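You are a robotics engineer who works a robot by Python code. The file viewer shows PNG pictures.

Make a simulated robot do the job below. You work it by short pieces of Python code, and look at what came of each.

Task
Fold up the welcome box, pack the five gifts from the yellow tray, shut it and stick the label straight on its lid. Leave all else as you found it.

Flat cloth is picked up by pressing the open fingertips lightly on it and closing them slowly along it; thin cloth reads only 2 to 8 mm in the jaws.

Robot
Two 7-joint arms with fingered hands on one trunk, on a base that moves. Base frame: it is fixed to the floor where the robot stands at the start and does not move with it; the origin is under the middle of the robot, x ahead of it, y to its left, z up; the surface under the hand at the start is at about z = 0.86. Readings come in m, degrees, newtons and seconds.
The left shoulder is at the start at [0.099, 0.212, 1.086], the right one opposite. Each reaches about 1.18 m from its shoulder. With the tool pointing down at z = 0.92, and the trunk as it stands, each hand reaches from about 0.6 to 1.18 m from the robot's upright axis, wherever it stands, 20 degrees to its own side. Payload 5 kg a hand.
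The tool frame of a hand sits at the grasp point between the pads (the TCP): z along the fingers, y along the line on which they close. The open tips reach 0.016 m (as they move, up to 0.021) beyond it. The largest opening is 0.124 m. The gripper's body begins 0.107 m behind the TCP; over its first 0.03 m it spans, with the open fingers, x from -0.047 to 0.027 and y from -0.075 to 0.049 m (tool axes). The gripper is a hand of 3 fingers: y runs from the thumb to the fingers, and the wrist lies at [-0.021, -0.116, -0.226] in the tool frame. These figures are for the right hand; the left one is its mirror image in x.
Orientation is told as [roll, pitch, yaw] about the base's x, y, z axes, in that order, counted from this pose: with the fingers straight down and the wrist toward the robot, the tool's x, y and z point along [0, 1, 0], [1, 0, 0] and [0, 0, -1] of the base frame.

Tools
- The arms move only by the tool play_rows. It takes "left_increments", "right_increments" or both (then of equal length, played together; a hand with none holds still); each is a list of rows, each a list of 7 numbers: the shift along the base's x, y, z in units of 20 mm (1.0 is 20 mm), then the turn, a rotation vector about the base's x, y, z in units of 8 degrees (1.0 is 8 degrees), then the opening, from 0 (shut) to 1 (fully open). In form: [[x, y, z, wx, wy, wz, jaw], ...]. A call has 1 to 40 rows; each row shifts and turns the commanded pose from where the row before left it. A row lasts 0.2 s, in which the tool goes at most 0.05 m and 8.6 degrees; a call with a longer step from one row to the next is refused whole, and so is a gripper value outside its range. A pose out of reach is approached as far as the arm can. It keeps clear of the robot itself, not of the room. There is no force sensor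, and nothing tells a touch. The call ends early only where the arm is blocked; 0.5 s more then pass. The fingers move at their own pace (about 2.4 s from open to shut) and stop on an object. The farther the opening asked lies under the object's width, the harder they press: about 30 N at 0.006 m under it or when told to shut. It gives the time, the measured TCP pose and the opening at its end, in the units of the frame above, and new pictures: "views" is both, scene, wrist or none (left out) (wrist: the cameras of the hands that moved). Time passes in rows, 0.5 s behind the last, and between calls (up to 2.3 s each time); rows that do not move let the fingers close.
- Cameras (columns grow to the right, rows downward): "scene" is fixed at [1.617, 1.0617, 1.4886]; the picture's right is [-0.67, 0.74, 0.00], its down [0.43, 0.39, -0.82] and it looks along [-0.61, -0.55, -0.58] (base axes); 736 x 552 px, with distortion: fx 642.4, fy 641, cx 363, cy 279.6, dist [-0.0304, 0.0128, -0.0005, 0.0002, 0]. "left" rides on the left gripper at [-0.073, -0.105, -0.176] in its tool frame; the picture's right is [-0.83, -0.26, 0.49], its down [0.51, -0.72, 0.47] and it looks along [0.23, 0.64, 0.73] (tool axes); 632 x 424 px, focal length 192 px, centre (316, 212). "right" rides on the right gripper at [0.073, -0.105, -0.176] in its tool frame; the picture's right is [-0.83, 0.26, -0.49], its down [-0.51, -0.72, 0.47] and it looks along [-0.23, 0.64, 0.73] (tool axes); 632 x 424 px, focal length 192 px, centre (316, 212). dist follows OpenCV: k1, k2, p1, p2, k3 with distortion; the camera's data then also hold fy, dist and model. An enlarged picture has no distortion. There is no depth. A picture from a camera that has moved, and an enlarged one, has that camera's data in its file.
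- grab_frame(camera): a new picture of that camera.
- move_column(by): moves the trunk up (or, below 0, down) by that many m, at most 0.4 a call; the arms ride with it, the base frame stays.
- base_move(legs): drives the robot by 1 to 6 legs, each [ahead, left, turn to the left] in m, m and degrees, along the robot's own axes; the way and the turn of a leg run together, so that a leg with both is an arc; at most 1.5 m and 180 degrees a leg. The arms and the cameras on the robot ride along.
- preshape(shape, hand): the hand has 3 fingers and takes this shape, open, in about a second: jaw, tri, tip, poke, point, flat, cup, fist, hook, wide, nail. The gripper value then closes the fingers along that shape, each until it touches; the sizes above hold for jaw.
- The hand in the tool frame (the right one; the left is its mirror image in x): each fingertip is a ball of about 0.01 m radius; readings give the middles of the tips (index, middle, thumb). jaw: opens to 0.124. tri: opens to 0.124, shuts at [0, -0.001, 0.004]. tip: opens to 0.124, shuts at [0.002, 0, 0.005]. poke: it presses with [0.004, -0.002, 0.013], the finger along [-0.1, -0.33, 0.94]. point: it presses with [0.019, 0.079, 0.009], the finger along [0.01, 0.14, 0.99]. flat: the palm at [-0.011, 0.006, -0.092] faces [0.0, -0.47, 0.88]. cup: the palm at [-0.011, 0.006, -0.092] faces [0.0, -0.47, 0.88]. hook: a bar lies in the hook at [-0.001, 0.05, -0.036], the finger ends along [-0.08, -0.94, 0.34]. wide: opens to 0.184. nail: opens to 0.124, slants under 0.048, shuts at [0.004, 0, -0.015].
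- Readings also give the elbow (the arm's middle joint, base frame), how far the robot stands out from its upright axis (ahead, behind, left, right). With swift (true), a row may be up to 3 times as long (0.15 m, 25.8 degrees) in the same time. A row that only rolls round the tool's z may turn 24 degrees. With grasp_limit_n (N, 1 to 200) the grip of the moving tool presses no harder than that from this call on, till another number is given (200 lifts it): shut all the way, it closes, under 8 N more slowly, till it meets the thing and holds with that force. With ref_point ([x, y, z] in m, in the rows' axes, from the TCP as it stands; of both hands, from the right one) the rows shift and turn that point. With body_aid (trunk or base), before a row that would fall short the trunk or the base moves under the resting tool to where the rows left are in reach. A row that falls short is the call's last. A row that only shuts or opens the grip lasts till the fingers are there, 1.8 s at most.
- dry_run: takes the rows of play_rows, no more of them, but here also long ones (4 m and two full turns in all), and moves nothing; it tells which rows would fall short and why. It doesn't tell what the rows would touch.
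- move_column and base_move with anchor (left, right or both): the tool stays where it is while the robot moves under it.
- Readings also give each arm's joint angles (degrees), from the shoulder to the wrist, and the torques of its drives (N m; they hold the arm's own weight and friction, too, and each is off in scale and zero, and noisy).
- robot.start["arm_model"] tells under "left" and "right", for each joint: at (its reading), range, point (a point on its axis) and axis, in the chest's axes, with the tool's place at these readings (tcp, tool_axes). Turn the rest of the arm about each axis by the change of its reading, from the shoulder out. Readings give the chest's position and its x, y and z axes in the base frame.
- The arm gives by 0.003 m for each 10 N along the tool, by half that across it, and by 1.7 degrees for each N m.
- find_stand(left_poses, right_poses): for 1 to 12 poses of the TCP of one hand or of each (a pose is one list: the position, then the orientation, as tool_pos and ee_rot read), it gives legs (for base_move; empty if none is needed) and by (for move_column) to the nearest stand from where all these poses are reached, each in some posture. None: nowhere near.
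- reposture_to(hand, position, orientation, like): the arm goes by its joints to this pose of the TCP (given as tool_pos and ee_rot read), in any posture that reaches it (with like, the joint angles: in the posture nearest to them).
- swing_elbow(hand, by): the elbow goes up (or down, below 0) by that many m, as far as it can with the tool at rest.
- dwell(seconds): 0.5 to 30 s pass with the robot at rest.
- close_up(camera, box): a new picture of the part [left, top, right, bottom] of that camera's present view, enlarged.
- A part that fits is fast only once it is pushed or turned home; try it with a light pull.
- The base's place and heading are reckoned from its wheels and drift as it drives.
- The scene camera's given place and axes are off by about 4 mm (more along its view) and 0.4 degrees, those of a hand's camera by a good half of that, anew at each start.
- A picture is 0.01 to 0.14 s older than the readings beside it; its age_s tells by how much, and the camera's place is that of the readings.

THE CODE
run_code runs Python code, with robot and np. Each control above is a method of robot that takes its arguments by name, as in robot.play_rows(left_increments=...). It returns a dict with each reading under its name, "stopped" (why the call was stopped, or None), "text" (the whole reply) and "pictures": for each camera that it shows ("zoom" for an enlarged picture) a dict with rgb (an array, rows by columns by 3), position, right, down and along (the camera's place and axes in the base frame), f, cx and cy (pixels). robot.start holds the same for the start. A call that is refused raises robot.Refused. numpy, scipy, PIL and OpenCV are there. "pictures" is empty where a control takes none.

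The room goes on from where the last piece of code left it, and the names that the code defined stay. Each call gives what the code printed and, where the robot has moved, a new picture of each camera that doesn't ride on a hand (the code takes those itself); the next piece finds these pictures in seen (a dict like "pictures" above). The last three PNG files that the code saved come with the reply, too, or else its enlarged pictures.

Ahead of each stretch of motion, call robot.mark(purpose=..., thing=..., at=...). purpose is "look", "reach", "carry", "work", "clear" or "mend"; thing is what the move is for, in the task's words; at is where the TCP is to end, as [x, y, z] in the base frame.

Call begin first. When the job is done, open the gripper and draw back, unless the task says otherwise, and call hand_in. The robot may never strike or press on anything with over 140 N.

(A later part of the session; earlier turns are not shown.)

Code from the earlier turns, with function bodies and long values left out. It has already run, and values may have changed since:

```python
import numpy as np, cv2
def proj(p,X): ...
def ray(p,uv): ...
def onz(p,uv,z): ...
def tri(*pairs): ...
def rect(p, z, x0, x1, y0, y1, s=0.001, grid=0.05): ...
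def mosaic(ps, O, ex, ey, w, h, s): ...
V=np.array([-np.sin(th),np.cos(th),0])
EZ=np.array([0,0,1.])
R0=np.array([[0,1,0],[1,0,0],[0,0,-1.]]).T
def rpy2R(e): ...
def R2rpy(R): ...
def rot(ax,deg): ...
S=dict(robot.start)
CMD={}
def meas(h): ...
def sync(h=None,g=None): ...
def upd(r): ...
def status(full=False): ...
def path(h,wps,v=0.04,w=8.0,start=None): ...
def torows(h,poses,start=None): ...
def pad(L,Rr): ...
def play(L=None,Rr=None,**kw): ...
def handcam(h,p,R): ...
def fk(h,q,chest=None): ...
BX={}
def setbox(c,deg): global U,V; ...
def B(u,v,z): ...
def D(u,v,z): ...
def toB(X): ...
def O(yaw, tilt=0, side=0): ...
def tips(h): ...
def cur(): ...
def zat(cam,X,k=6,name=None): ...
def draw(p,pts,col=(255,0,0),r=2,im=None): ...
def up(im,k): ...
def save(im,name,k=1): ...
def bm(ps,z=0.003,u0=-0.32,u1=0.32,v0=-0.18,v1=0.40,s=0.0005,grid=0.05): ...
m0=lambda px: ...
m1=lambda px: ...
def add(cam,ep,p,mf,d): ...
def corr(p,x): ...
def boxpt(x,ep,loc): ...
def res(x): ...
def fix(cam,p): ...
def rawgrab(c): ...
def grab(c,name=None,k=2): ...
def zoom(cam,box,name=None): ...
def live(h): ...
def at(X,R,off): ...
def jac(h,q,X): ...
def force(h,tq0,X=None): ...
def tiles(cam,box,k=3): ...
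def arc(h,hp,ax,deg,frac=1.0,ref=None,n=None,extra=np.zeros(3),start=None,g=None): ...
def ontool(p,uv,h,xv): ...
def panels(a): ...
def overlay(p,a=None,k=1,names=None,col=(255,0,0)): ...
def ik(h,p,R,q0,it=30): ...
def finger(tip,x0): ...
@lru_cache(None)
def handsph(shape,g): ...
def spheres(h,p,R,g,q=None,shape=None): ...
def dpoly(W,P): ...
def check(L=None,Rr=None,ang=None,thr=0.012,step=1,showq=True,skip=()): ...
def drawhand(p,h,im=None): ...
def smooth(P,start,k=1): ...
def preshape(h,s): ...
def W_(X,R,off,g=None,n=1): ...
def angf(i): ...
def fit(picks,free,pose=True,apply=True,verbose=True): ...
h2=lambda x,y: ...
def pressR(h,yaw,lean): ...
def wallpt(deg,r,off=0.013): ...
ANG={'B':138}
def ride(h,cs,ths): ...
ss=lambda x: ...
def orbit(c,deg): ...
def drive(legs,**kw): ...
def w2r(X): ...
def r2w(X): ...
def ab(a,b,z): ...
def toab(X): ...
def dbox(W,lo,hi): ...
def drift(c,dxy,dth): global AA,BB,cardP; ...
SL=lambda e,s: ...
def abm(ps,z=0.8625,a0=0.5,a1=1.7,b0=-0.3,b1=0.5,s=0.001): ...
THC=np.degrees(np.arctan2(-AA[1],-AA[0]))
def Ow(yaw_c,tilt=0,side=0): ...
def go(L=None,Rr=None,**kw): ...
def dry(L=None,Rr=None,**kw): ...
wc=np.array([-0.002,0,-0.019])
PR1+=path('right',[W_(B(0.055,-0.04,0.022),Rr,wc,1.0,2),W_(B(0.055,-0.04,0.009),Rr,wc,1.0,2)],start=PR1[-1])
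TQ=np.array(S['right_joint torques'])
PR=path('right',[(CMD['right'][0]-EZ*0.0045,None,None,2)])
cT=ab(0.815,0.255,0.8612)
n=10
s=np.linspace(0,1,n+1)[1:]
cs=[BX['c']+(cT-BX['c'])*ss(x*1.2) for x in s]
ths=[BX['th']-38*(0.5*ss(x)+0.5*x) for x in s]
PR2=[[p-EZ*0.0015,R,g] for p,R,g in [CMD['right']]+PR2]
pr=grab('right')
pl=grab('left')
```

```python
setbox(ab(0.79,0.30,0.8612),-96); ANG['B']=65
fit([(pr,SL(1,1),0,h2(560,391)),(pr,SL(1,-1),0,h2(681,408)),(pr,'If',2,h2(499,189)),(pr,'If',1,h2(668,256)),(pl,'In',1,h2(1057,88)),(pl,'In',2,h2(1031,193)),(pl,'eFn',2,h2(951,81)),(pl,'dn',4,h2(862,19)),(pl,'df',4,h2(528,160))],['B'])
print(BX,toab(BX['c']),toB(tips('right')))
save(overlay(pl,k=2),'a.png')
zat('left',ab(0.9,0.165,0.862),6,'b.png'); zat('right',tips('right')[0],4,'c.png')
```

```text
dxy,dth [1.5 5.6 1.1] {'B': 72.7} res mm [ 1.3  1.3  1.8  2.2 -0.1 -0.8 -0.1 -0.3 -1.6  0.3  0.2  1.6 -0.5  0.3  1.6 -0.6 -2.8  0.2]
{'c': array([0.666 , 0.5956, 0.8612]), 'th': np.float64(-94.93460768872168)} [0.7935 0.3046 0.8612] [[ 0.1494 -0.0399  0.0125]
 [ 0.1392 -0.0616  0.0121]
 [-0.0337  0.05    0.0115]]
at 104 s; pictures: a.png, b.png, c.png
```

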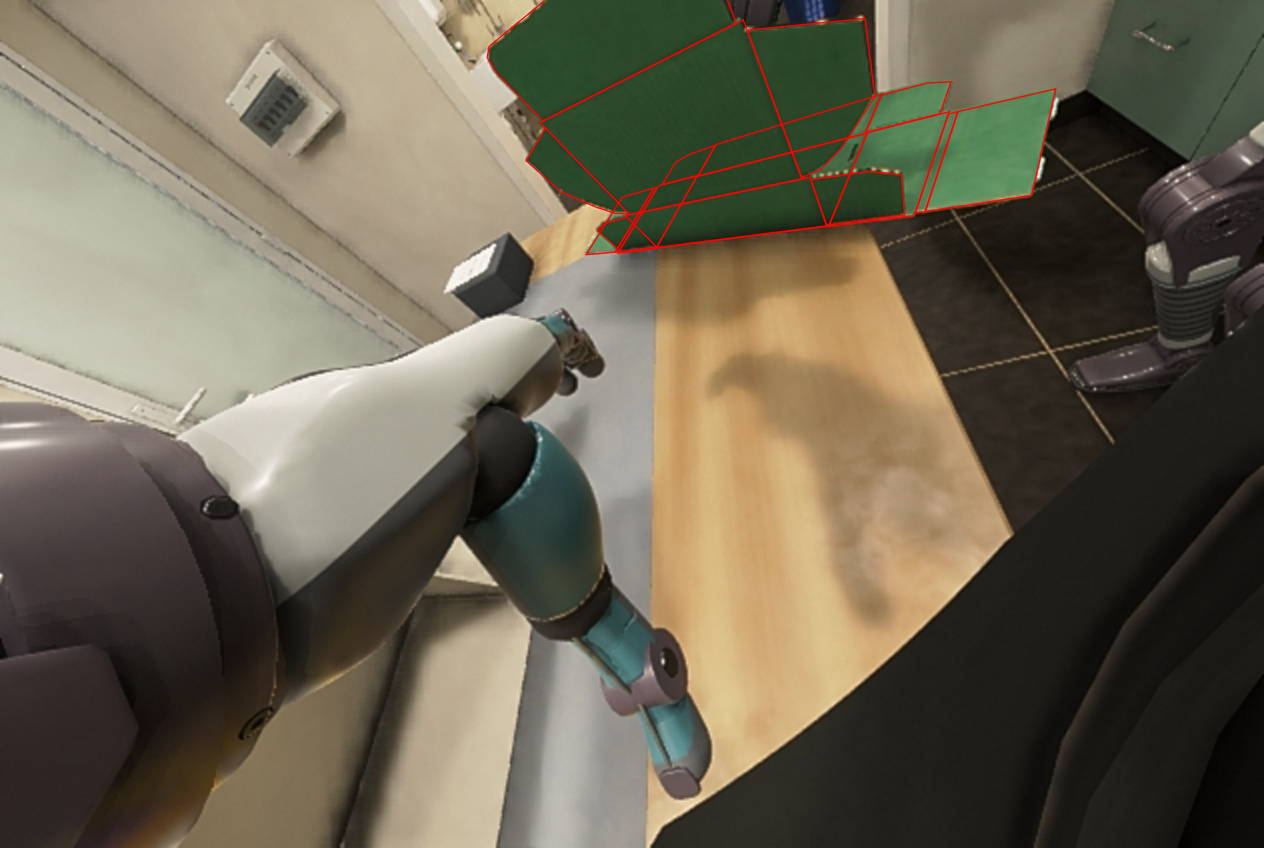

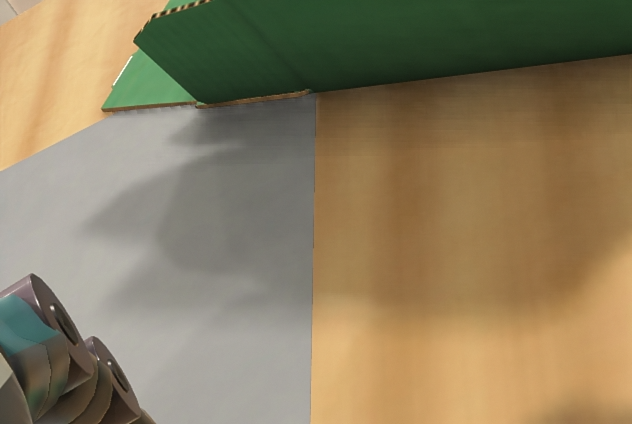

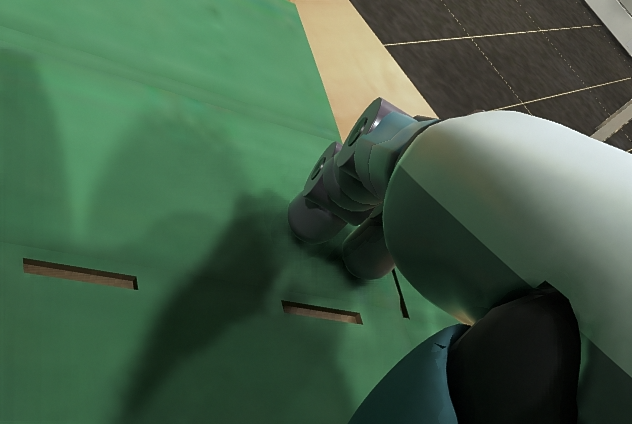

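```python
Rr=O(37,1.2,0)
c1=np.array([0.055,-0.04])
PR=path('right',[(CMD['right'][0]+EZ*0.02-V*0.005,None,None,2)])
PR+=path('right',[W_(B(*c1,0.03),Rr,wc,1.0,8),W_(B(*c1,0.012),Rr,wc,1.0,2),W_(B(*c1,0.0015),Rr,wc,1.0,2)],start=PR[-1])
check(None,PR,{'B':72}); 
robot.mark(purpose='mend',thing='the box blank (turn its front to the robot)',at=list(PR[-1][0]))
go(None,PR[:11]); status(True); print(toB(tips('right'))); TQ=np.array(S['right_joint torques'])
go(None,PR[11:]); status(True); print(toB(tips('right')),force('right',TQ))
pl=grab('left'); save(overlay(pl,{'B':100},k=2),'a.png'); zat('right',tips('right')[2],4,'b.png')
```

```text
('right', 'table') rows 0-14 min -11 mm at 14 th2 ['idx3', 'th2']
('right', 'base') rows 0-14 min -2 mm at 14 idx3 ['idx3', 'th2']
('right', 'eFf') rows 0-1 min 6 mm at 0 mid3 ['mid3']
('right', 'L') rows 0-2 min -7 mm at 0 cam ['cam']
('right', 'Sf') rows 0-14 min -10 mm at 14 idx3 ['idx3', 'mid3']
('right', 'F') rows 11-14 min -9 mm at 13 th2 ['th2']
right 15 q [100.  43. -95. 111.  36. -63.  72.] elbowB [-0.0125 -0.5611  0.2961]
every row is in reach
t 106.6 stopped None
left [1.1406 0.6972 1.0008] [   0.    -0.2 -138.1] w 0.1836 err mm [-1.   0.8  0.3] deg [0. 0. 0.]
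   q [73.1, 51.4, -22.3, 76.4, 89.4, -94.1, -58.2] elb [1.083, 1.1448, 1.0779]
   tips [[-0.0088, 0.1008, -0.0191], [0.0151, 0.1019, -0.0187], [0.0001, -0.1031, -0.0194]] tq [39.22, 22.14, 17.68, 12.34, 1.54, 0.48, -0.18]
right [0.6265 0.545  0.8753] [  0.   -1.  -57.9] w 0.184 err mm [3.2 0.  3.1] deg [0.2 0.1 0. ]
   q [107.7, 42.4, -101.5, 112.9, 40.6, -62.3, 74.9] elb [0.1126, 0.6435, 1.204]
   tips [[0.009, 0.1009, -0.0191], [-0.0147, 0.1006, -0.0192], [0.0005, -0.1028, -0.0207]] tq [23.86, 4.21, 21.17, 0.16, -0.81, -0.22, -0.06]
[[ 0.1287  0.0327  0.035 ]
 [ 0.1427  0.0136  0.0351]
 [-0.0288 -0.0967  0.033 ]]
every row is in reach
t 107.9 stopped None
left [1.1413 0.6977 0.9995] [   0.    -0.2 -138.1] w 0.1836 err mm [-0.3  1.3 -1. ] deg [0. 0. 0.]
   q [73.1, 51.4, -22.3, 76.4, 89.3, -94.1, -58.2] elb [1.083, 1.1448, 1.0779]
   tips [[-0.0088, 0.1008, -0.0191], [0.0151, 0.1019, -0.0187], [0.0001, -0.1031, -0.0194]] tq [39.17, 21.76, 18.05, 12.22, 1.53, 0.45, -0.1]
right [0.6261 0.5455 0.8524] [  0.1  -0.7 -58.1] w 0.184 err mm [2.8 0.5 8.7] deg [ 0.5  0.2 -0.2]
   q [105.5, 42.0, -101.5, 111.7, 38.7, -61.5, 75.3] elb [0.1163, 0.645, 1.1893]
   tips [[0.009, 0.1009, -0.0191], [-0.0142, 0.1023, -0.0198], [-0.0008, -0.1041, -0.0201]] tq [18.8, 4.44, 14.3, -0.54, -0.31, -0.59, -0.2]
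[[ 0.1285  0.0321  0.0115]
 [ 0.1436  0.0143  0.0122]
 [-0.0296 -0.0987  0.01  ]] [-1.9 -1.5 11. ]
at 108 s; pictures: scene, a.png, b.png
```

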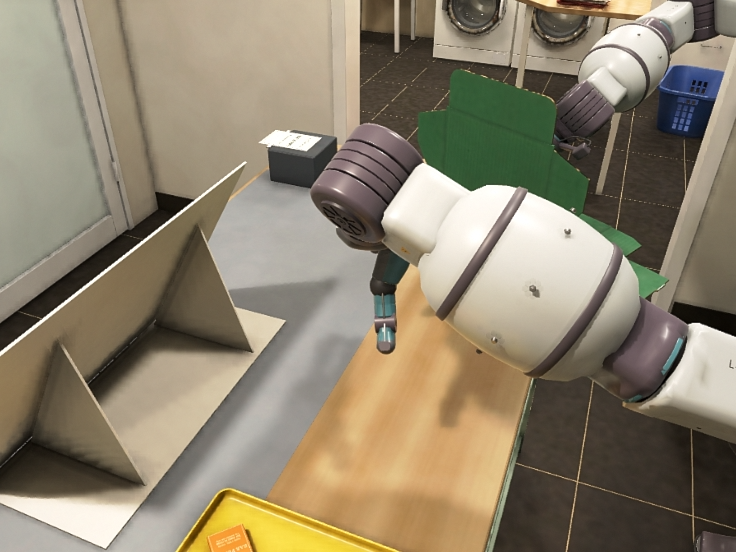

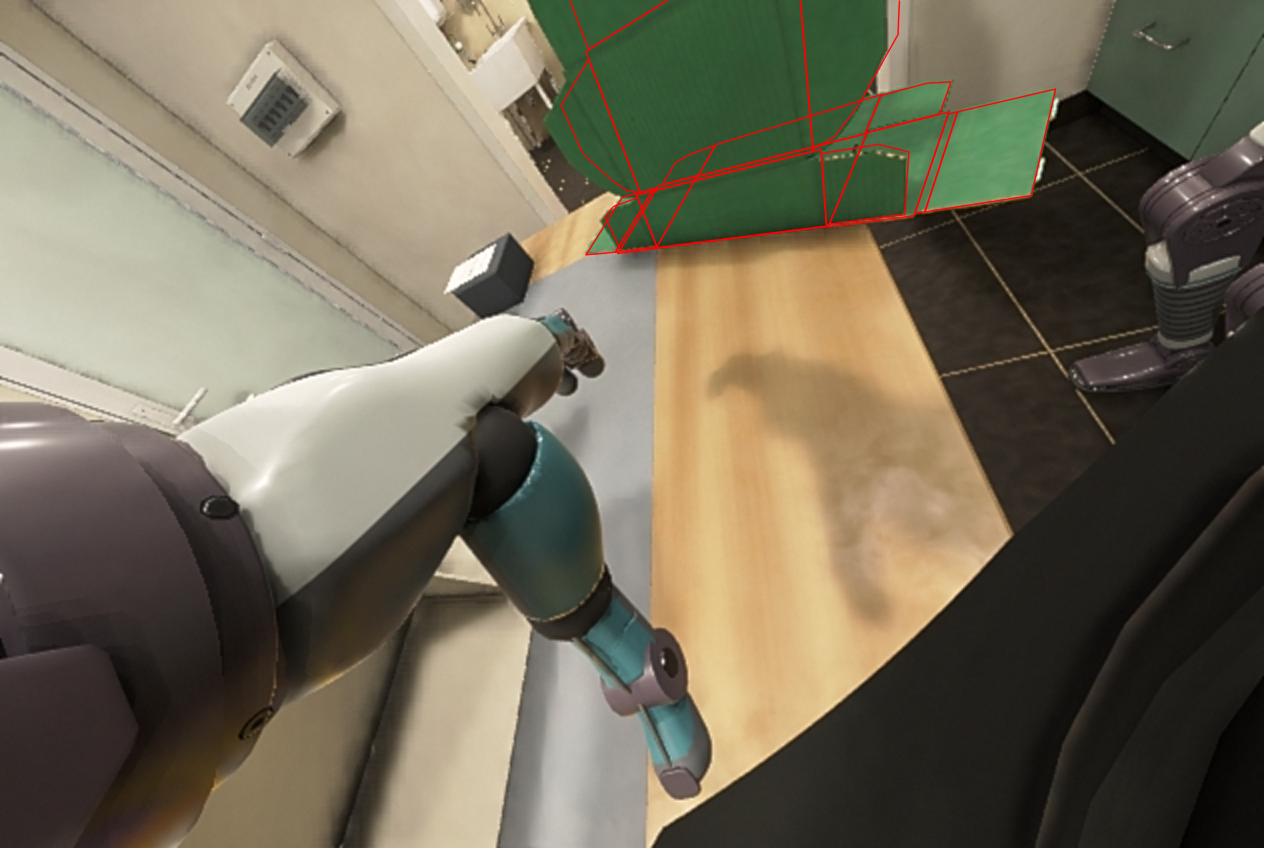

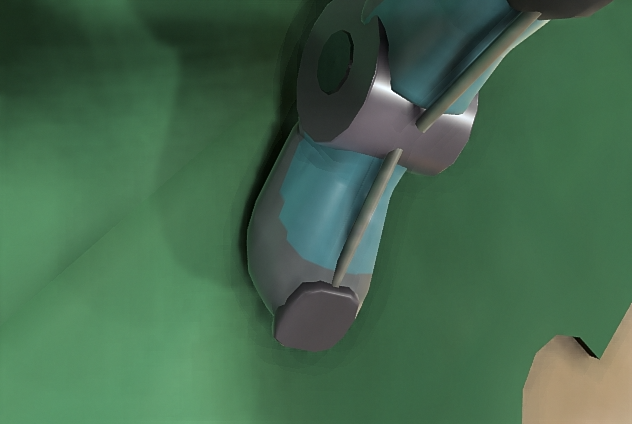

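```python
fit([(pl,'df',4,h2(545,123)),(pl,'eBn',2,h2(907,156))],['B'],pose=False)
cT=ab(0.80,0.298,0.8612); n=14; s=np.linspace(0,1,n+1)[1:]
cs=[BX['c']+(cT-BX['c'])*ss(x*2) for x in s]; ths=[BX['th']+(THC-BX['th'])*(0.3*ss(x)+0.7*x) for x in s]
PR2=ride('right',cs,ths); check(None,PR2,skip=list(panels({}))); dry(None,PR2)
go(None,PR2[:5]); setbox(cs[4],ths[4]); status(True); print(toB(tips('right')))
pl=grab('left'); save(overlay(pl,k=2),'a.png')
```

```text
dxy,dth [0. 0. 0.] {'B': 89.3} res mm [-0.9 -1.5 -1.4  2.5]
('right', 'table') rows 0-13 min -11 mm at 0 th2 ['th2']
right 14 q [ 101.   28.  -99.  111.   47. -108.  135.] elbowB [-0.0013 -0.4394  0.2899]
every row is in reach
every row is in reach
t 109.3 stopped None
left [1.1415 0.6974 0.9993] [   0.    -0.2 -138.1] w 0.1836 err mm [-0.1  1.  -1.2] deg [0. 0. 0.]
   q [73.0, 51.4, -22.3, 76.3, 89.3, -94.1, -58.2] elb [1.083, 1.1448, 1.0779]
   tips [[-0.0088, 0.1008, -0.0191], [0.0151, 0.1019, -0.0187], [0.0001, -0.1031, -0.0194]] tq [38.94, 22.43, 18.1, 12.43, 1.71, 0.52, -0.13]
right [0.6161 0.561  0.8531] [  0.1  -0.9 -78.4] w 0.1839 err mm [ 1.5 -0.   9.4] deg [ 0.3 -0.   0.9]
   q [103.3, 38.8, -99.7, 114.0, 35.7, -79.0, 94.7] elb [0.1409, 0.6401, 1.176]
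   tips [[0.009, 0.1009, -0.0191], [-0.0157, 0.1017, -0.0196], [-0.0002, -0.1033, -0.0203]] tq [17.01, 2.05, 13.1, 2.72, 0.42, -0.34, 0.3]
[[ 0.1273  0.0321  0.0126]
 [ 0.1431  0.0131  0.0131]
 [-0.0281 -0.1007  0.0106]]
at 109 s; pictures: scene, a.png
```

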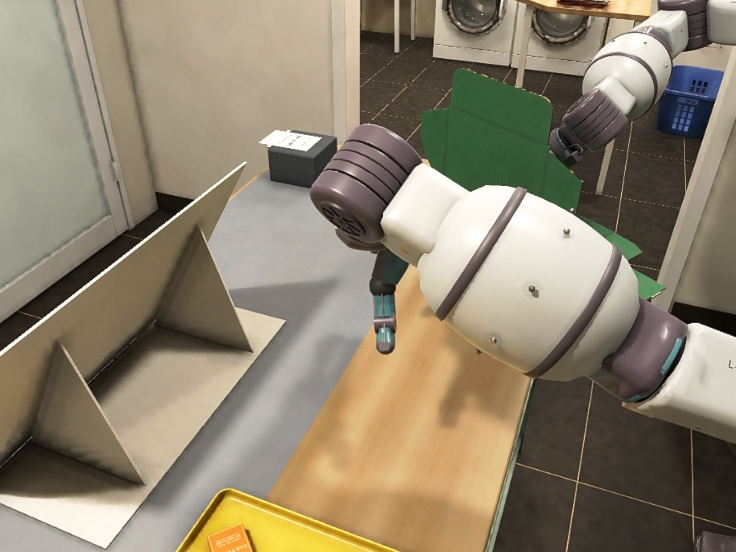

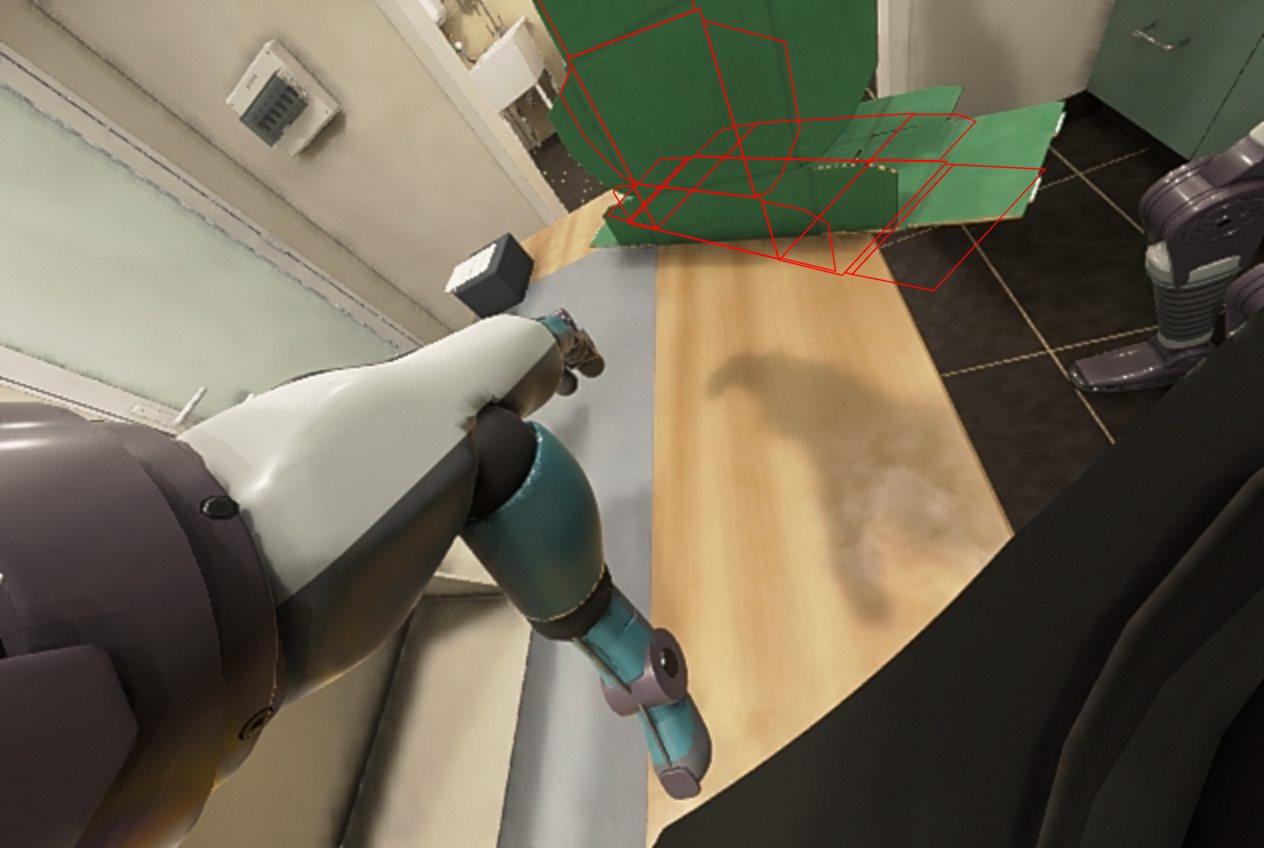

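```python
setbox(BX['c'],-100)
fit([(pl,'In',1,h2(1063,102)),(pl,'In',2,h2(1023,215)),(pl,'eFn',2,h2(962,88)),(pl,'If',2,h2(591,245)),(pl,'eBn',2,h2(898,174)),(pl,'df',4,h2(549,115))],['B'])
print(BX,toab(BX['c']),toB(tips('right')))
pr=grab('right'); save(overlay(pr,k=2),'a.png')
```

```text
dxy,dth [-4.3  6.2  0.5] {'B': 89.5} res mm [ 1.6 -0.2 -1.4  0.6  1.1 -1.6 -1.1  1.3 -1.3 -1.4 -0.5 -0.2]
{'c': array([0.6685, 0.5988, 0.8612]), 'th': np.float64(-99.5238855419572)} [0.797  0.3067 0.8612] [[ 0.1366 -0.0008  0.0126]
 [ 0.1462 -0.0236  0.0131]
 [-0.0506 -0.083   0.0106]]
at 109 s; pictures: a.png
```

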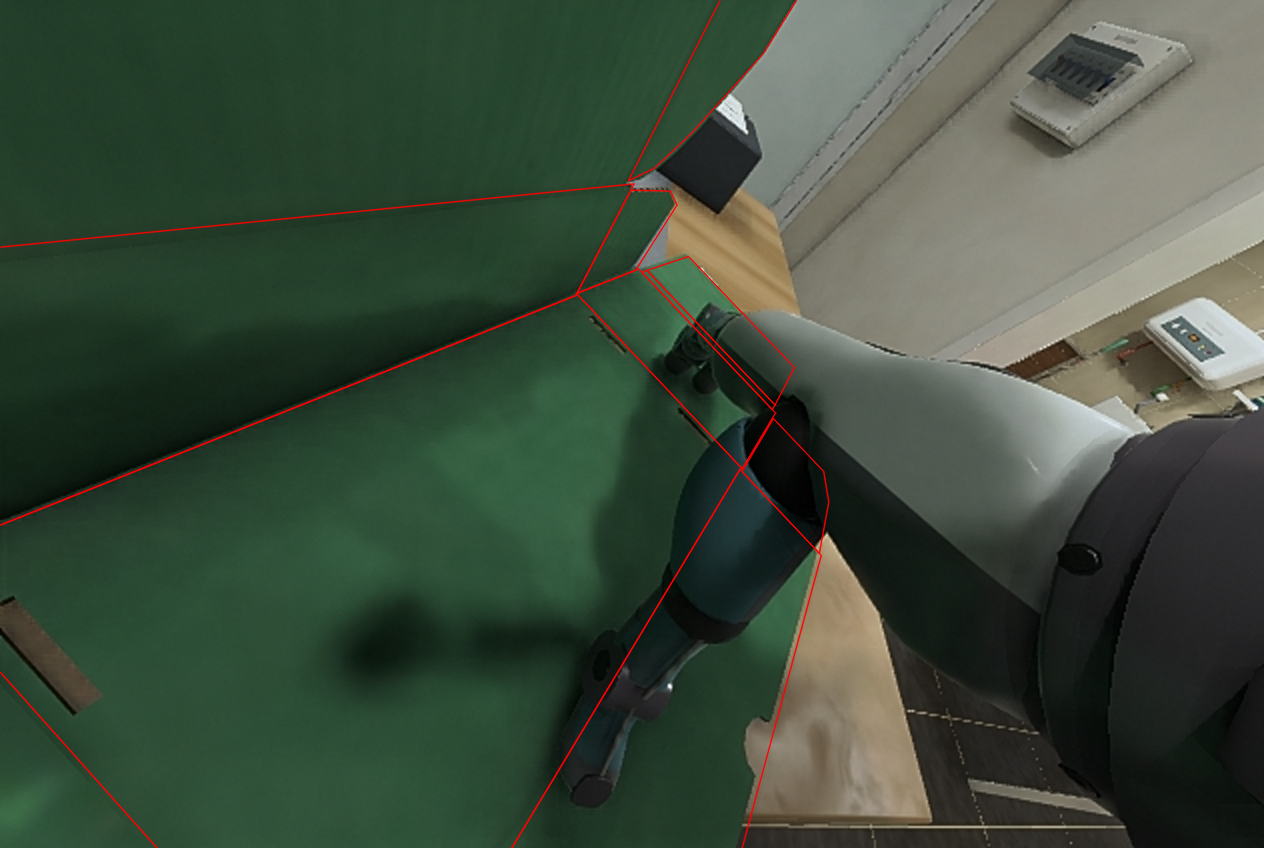

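```python
wm=np.array([-0.0151,0.1019,-0.019]); wmL=wm*[-1,1,1]
Rr=rot(EZ,62+BX['th'])@rot([0,1,0],6)@rot([1,0,0],12)@R0
print((Rr@(np.array([0,-.103,-.0194])-wm))[2],(Rr@(np.array([.009,.101,-.019])-wm))[2])
PR=path('right',[(CMD['right'][0]+EZ*0.022,None,None,2),W_(B(0.005,0.005,0.03),Rr,wm,1.0,6),W_(B(0.005,0.005,0.012),Rr,wm,1.0,2),W_(B(0.005,0.005,0.005),Rr,wm,1.0,1)],v=0.03)
Rl=rot(EZ,-42+BX['th'])@rot([0,1,0],9)@R0
PL=smooth(path('left',[W_(B(-0.31,0.05,0.14),Rl,wmL),W_(B(-0.265,-0.115,0.07),Rl,wmL),W_(B(-0.262,-0.112,-0.012),Rl,wmL,None,3)],v=0.04),CMD['left'])
check(PL,PR); dry(PL,PR)
sv=CMD['left']; CMD['left']=PL[-1]
ths=np.linspace(BX['th'],-147-5.5,13)[1:]; PLb=ride('left',[BX['c']]*12,ths); CMD['left']=sv
check(PL+PLb,PR,skip=list(panels({}))); dry(PL+PLb,PR)
print(toab(PLb[-1][0]+PLb[-1][1]@wmL))
```

```text
0.024929266011076517 0.005077298381534228
('right', 'table') rows 0-18 min -6 mm at 10 mid3 ['mid3', 'th2']
('right', 'base') rows 0-18 min -9 mm at 10 mid3 ['mid3', 'th2']
('right', 'F') rows 0-1 min -3 mm at 0 th2 ['th2']
('right', 'Sf') rows 0-2 min 1 mm at 0 idx3 ['idx3', 'mid3']
('left', 'IK') rows 11-18 min -72 mm at 15  ['']
left 19 q [ 35.  53. -36. 144.  54. -81.  -7.] elbowB [-0.7591  0.236   0.1064]
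right 19 q [ 103.   50. -100.  121.   56.  -49.   55.] elbowB [ 0.0312 -0.6159  0.3269]
left hand would fall short: row 12, 13, 14, 15, 16 (row 12: joint 4 at its end (1 is at the shoulder); short by 0.022 m and 0.0 degrees; the last pose is in reach with the trunk moved by 0.05 m; with body_aid the robot looks for a place from which the rows are in reach)
('right', 'table') rows 0-30 min -6 mm at 10 mid3 ['mid3', 'th2']
('left', 'IK') rows 11-19 min -72 mm at 15  ['']
('left', 'table') rows 28-30 min 10 mm at 28 th2 ['th2']
left 31 q [  57.   52.  -32.  102.   88. -103.  -89.] elbowB [-0.6605  0.2865  0.1526]
right 31 q [ 103.   50. -100.  121.   56.  -49.   55.] elbowB [ 0.0312 -0.6159  0.3269]
left hand would fall short: row 12, 13, 14, 15, 16 (row 12: joint 4 at its end (1 is at the shoulder); short by 0.022 m and 0.0 degrees; another posture of the arm reaches the last pose; with body_aid the robot looks for a place from which the rows are in reach)
[1.0462 0.4448 0.8492]
at 109 s; pictures: scene
```

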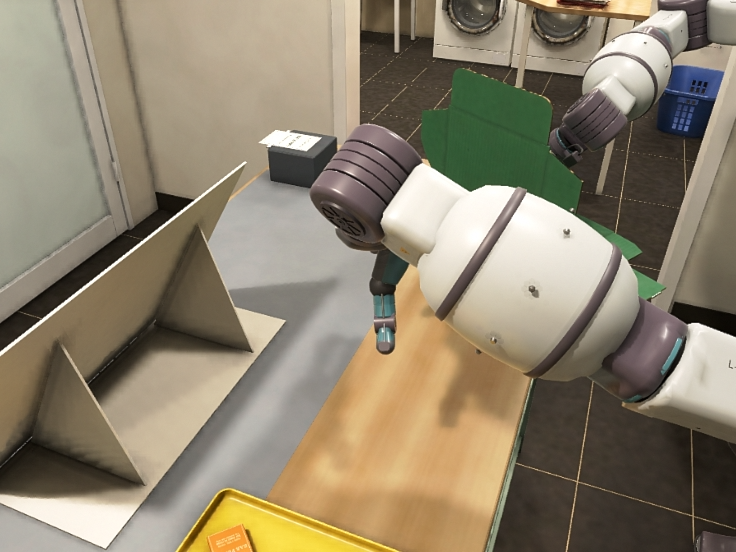

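```python
Rl=rot(EZ,-76+BX['th'])@rot([0,1,0],10)@R0
PL=smooth(path('left',[W_(B(-0.30,0.10,0.07),Rl,wmL),W_(B(-0.255,-0.11,0.04),Rl,wmL),W_(B(-0.252,-0.106,-0.012),Rl,wmL,None,3)],v=0.04),CMD['left'])
X0=PL[-1][0]+Rl@wmL
def sweep(d0,d1,n): 
    return [[at(BX['c']+rot(EZ,d)@(X0-BX['c']),rot(EZ,d*0.15)@Rl,wmL),rot(EZ,d*0.15)@Rl,1.0] for d in np.linspace(d0,d1,n+1)[1:]]
PLb=sweep(0,-51,12)
check(PL,PR); check(PL+PLb,PR,skip=list(panels({}))); dry(PL+PLb,PR)
print(toab(PLb[-1][0]+PLb[-1][1]@wmL),len(PL))
```

```text
('right', 'table') rows 0-16 min -6 mm at 10 mid3 ['mid3', 'th2']
('right', 'base') rows 0-16 min -9 mm at 10 mid3 ['mid3', 'th2']
('right', 'F') rows 0-1 min -3 mm at 0 th2 ['th2']
('right', 'Sf') rows 0-2 min 1 mm at 0 idx3 ['idx3', 'mid3']
left 17 q [ 48.  47. -38. 133.  74. -91. -44.] elbowB [-0.6729  0.2449  0.0953]
right 17 q [ 103.   50. -100.  121.   56.  -49.   55.] elbowB [ 0.0312 -0.6159  0.3269]
('right', 'table') rows 0-28 min -6 mm at 10 mid3 ['mid3', 'th2']
left 29 q [ 53.  55. -30. 107.  88. -96. -78.] elbowB [-0.6917  0.2882  0.16  ]
right 29 q [ 103.   50. -100.  121.   56.  -49.   55.] elbowB [ 0.0312 -0.6159  0.3269]
every row is in reach
[1.0322 0.4461 0.8492] 17
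at 109 s; pictures: scene
```

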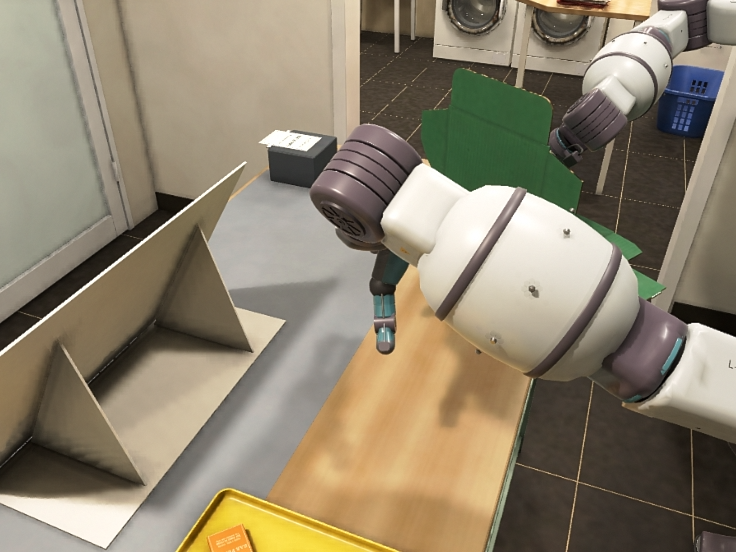

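```python
robot.mark(purpose='mend',thing='the box blank (turn its front to the robot)',at=list(PLb[-1][0]))
go(PL+PLb[:4],PR); status(True); print(toB(tips('right')))
setbox(BX['c'],BX['th']-13)
pr=grab('right'); save(overlay(pr,k=2),'a.png'); pl=grab('left'); save(overlay(pl,k=2),'b.png')
```

```text
every row is in reach
t 114.0 stopped None
left [0.79   0.8889 0.8462] [  -0.1    9.7 -177.9] w 0.1837 err mm [ 0.7 -1.3 -2. ] deg [0.1 0.3 0.2]
   q [46.0, 54.6, -33.0, 128.0, 82.1, -88.9, -55.7] elb [1.0546, 1.2618, 1.0001]
   tips [[-0.0088, 0.1008, -0.0191], [0.0156, 0.1016, -0.0191], [0.0001, -0.1031, -0.0194]] tq [25.22, 20.73, 17.24, 11.69, 1.0, 0.28, -0.15]
right [0.6045 0.6704 0.8672] [ 11.7   5.  -37.6] w 0.1837 err mm [ 2.1 -0.2  5.7] deg [-0.8 -0.6 -0. ]
   q [105.7, 49.5, -101.9, 122.0, 55.0, -48.1, 57.1] elb [0.0578, 0.6681, 1.201]
   tips [[0.009, 0.1009, -0.0191], [-0.0137, 0.1051, -0.0192], [-0.0002, -0.1033, -0.0203]] tq [17.57, 5.58, 14.42, 1.7, 0.31, -0.72, -0.2]
[[-0.0162  0.0176  0.0177]
 [ 0.0052  0.0105  0.0128]
 [-0.1038 -0.1663  0.0348]]
at 114 s; pictures: scene, a.png, b.png
```

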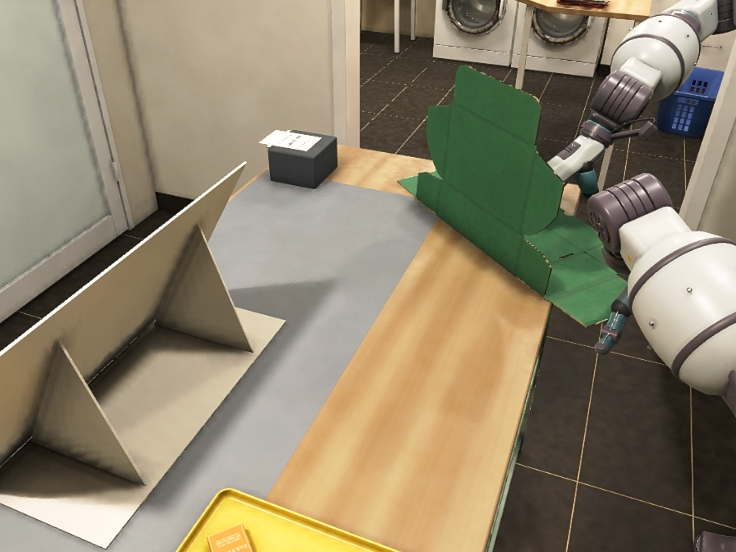

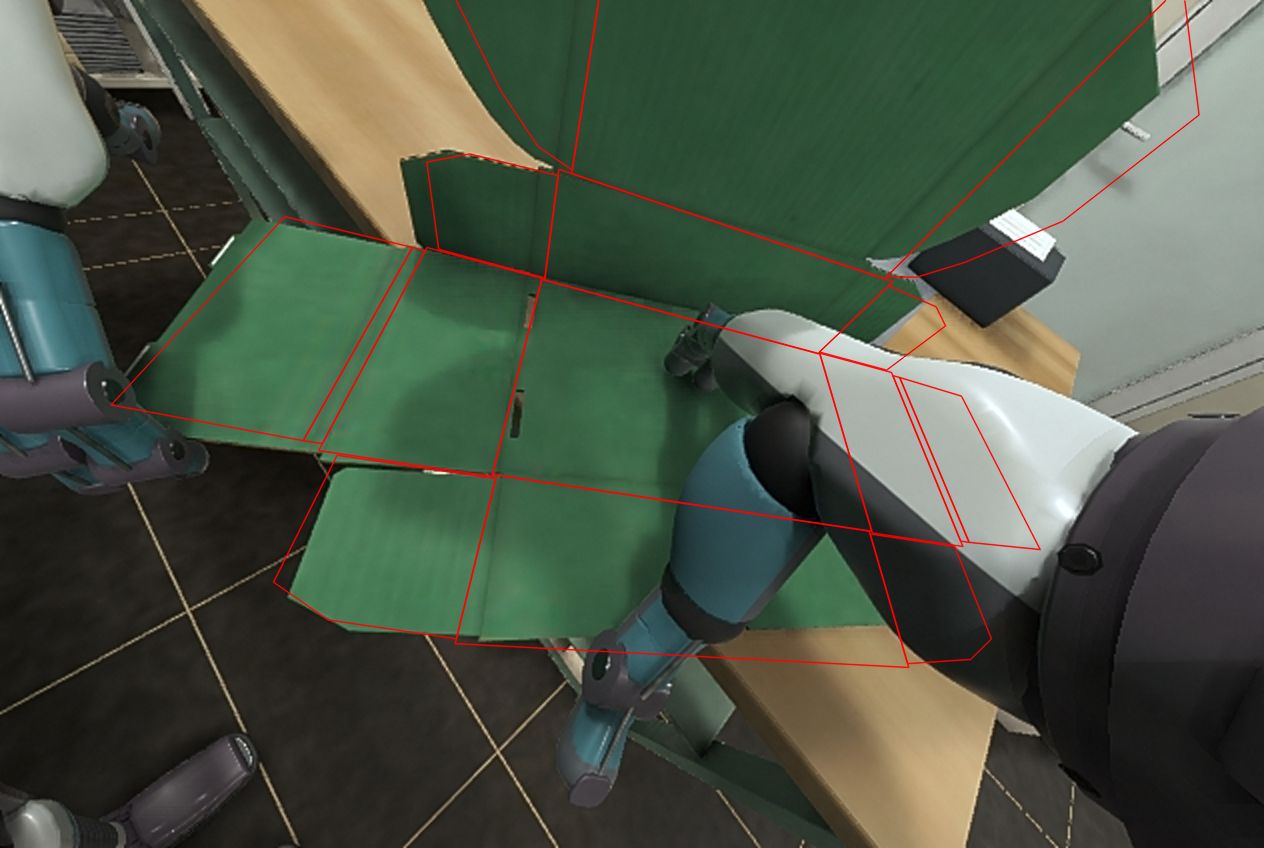

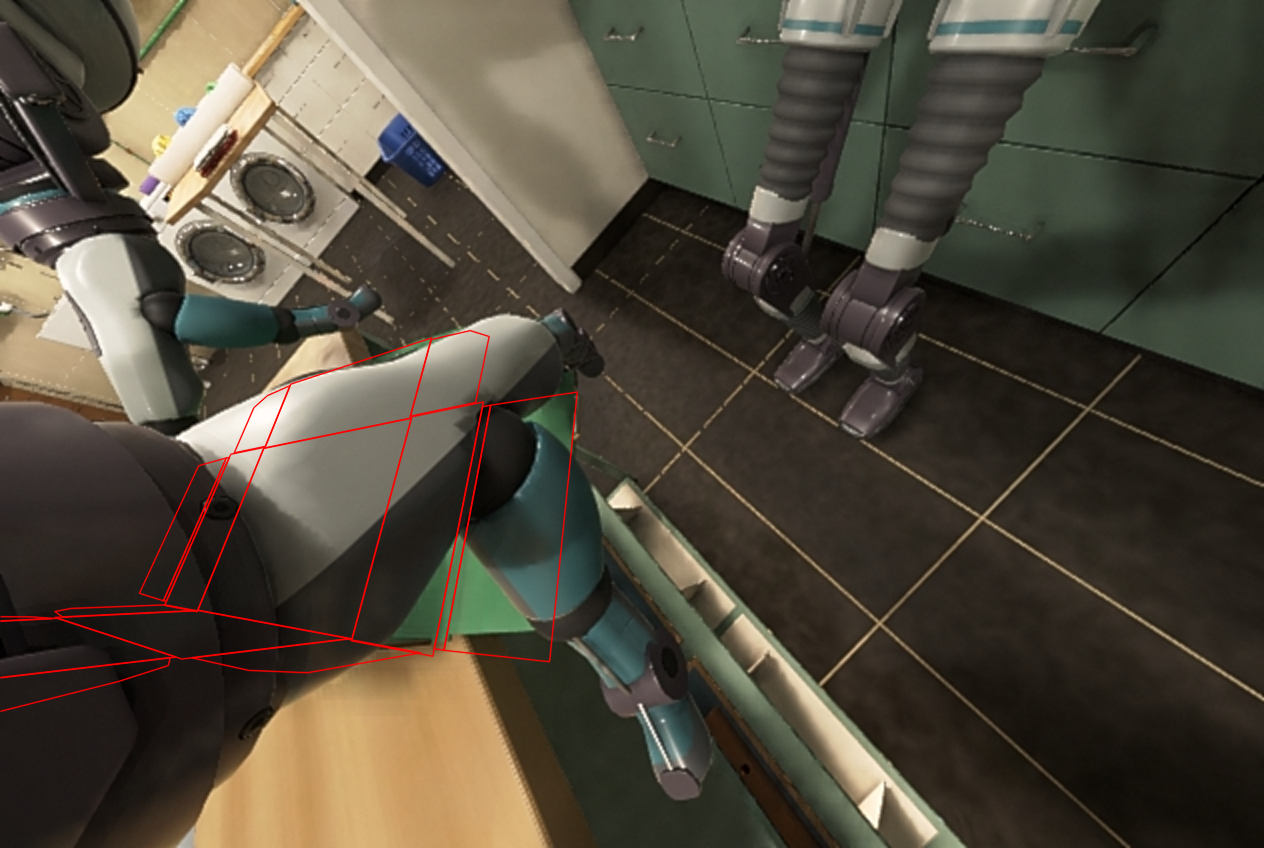

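```python
fit([(pr,SL(-1,1),0,h2(530,310)),(pr,SL(-1,-1),0,h2(517,413)),(pr,'F',3,h2(480,640)),(pr,'eFn',2,h2(289,597)),(pr,'B',3,h2(552,172)),(pr,'eBn',2,h2(402,160)),(pr,'df',3,h2(1159,94)),(pr,'Sn',1,h2(320,454))],['B','Sn'])
print(BX,toab(BX['c']),toB(tips('left')))
zat('right',B(-0.25,-0.075,0),3,'a.png')
```

```text
dxy,dth [ 1.3 -0.4  1.3] {'B': 93.1, 'Sn': 1.0} res mm [  6.    4.6   0.5   3.3  -7.3   3.   -4.4  -2.6   0.9   0.8   9.5   3.6 -58.1  78.4  -0.9   0.7]
{'c': array([0.6698, 0.5984, 0.8612]), 'th': np.float64(-111.22384871188031)} [0.7981 0.3058 0.8612] [[-0.2817 -0.0908 -0.0131]
 [-0.259  -0.0818 -0.0133]
 [-0.3531  0.0973  0.0215]]
at 114 s; pictures: a.png
```

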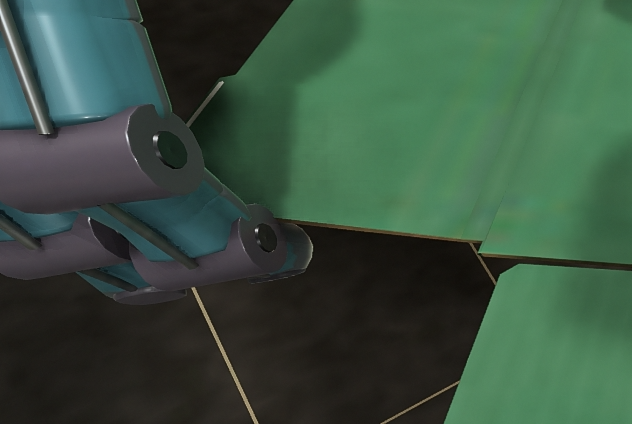

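```python
PLb=sweep(-17,-53,9); print(toab(PLb[-1][0]+PLb[-1][1]@wmL))
go(PLb); status(); print(toB(tips('right')))
setbox(BX['c'],-146); ANG={'B':89.5}
pr=grab('right'); save(overlay(pr,k=2),'a.png'); pl=grab('left'); save(overlay(pl,k=2),'b.png')
p2=zoom('scene',[350,50,690,340]); save(overlay(p2,k=2),'c.png')
```

```text
[1.038  0.4383 0.8492]
every row is in reach
t 116.4 stopped None
left [0.9492 0.8194 0.8469] [ -0.1   9.8 176.5] w 0.1837 err mm [ 0.8  0.6 -1.3] deg [ 0.1  0.2 -0. ]
   q [54.7, 55.0, -31.5, 105.7, 88.7, -96.2, -79.2] elb [1.0684, 1.2262, 1.0239]
right [0.6042 0.6699 0.8677] [ 11.6   4.8 -37.7] w 0.1837 err mm [ 1.8 -0.7  6.2] deg [-1.  -0.7 -0.1]
   q [105.7, 49.6, -101.8, 122.1, 54.7, -48.1, 57.3] elb [0.0581, 0.6681, 1.2006]
[[-0.0186  0.0124  0.0185]
 [ 0.0043  0.0063  0.0124]
 [-0.0675 -0.1854  0.0349]]
at 116 s; pictures: scene, a.png, b.png, c.png
```

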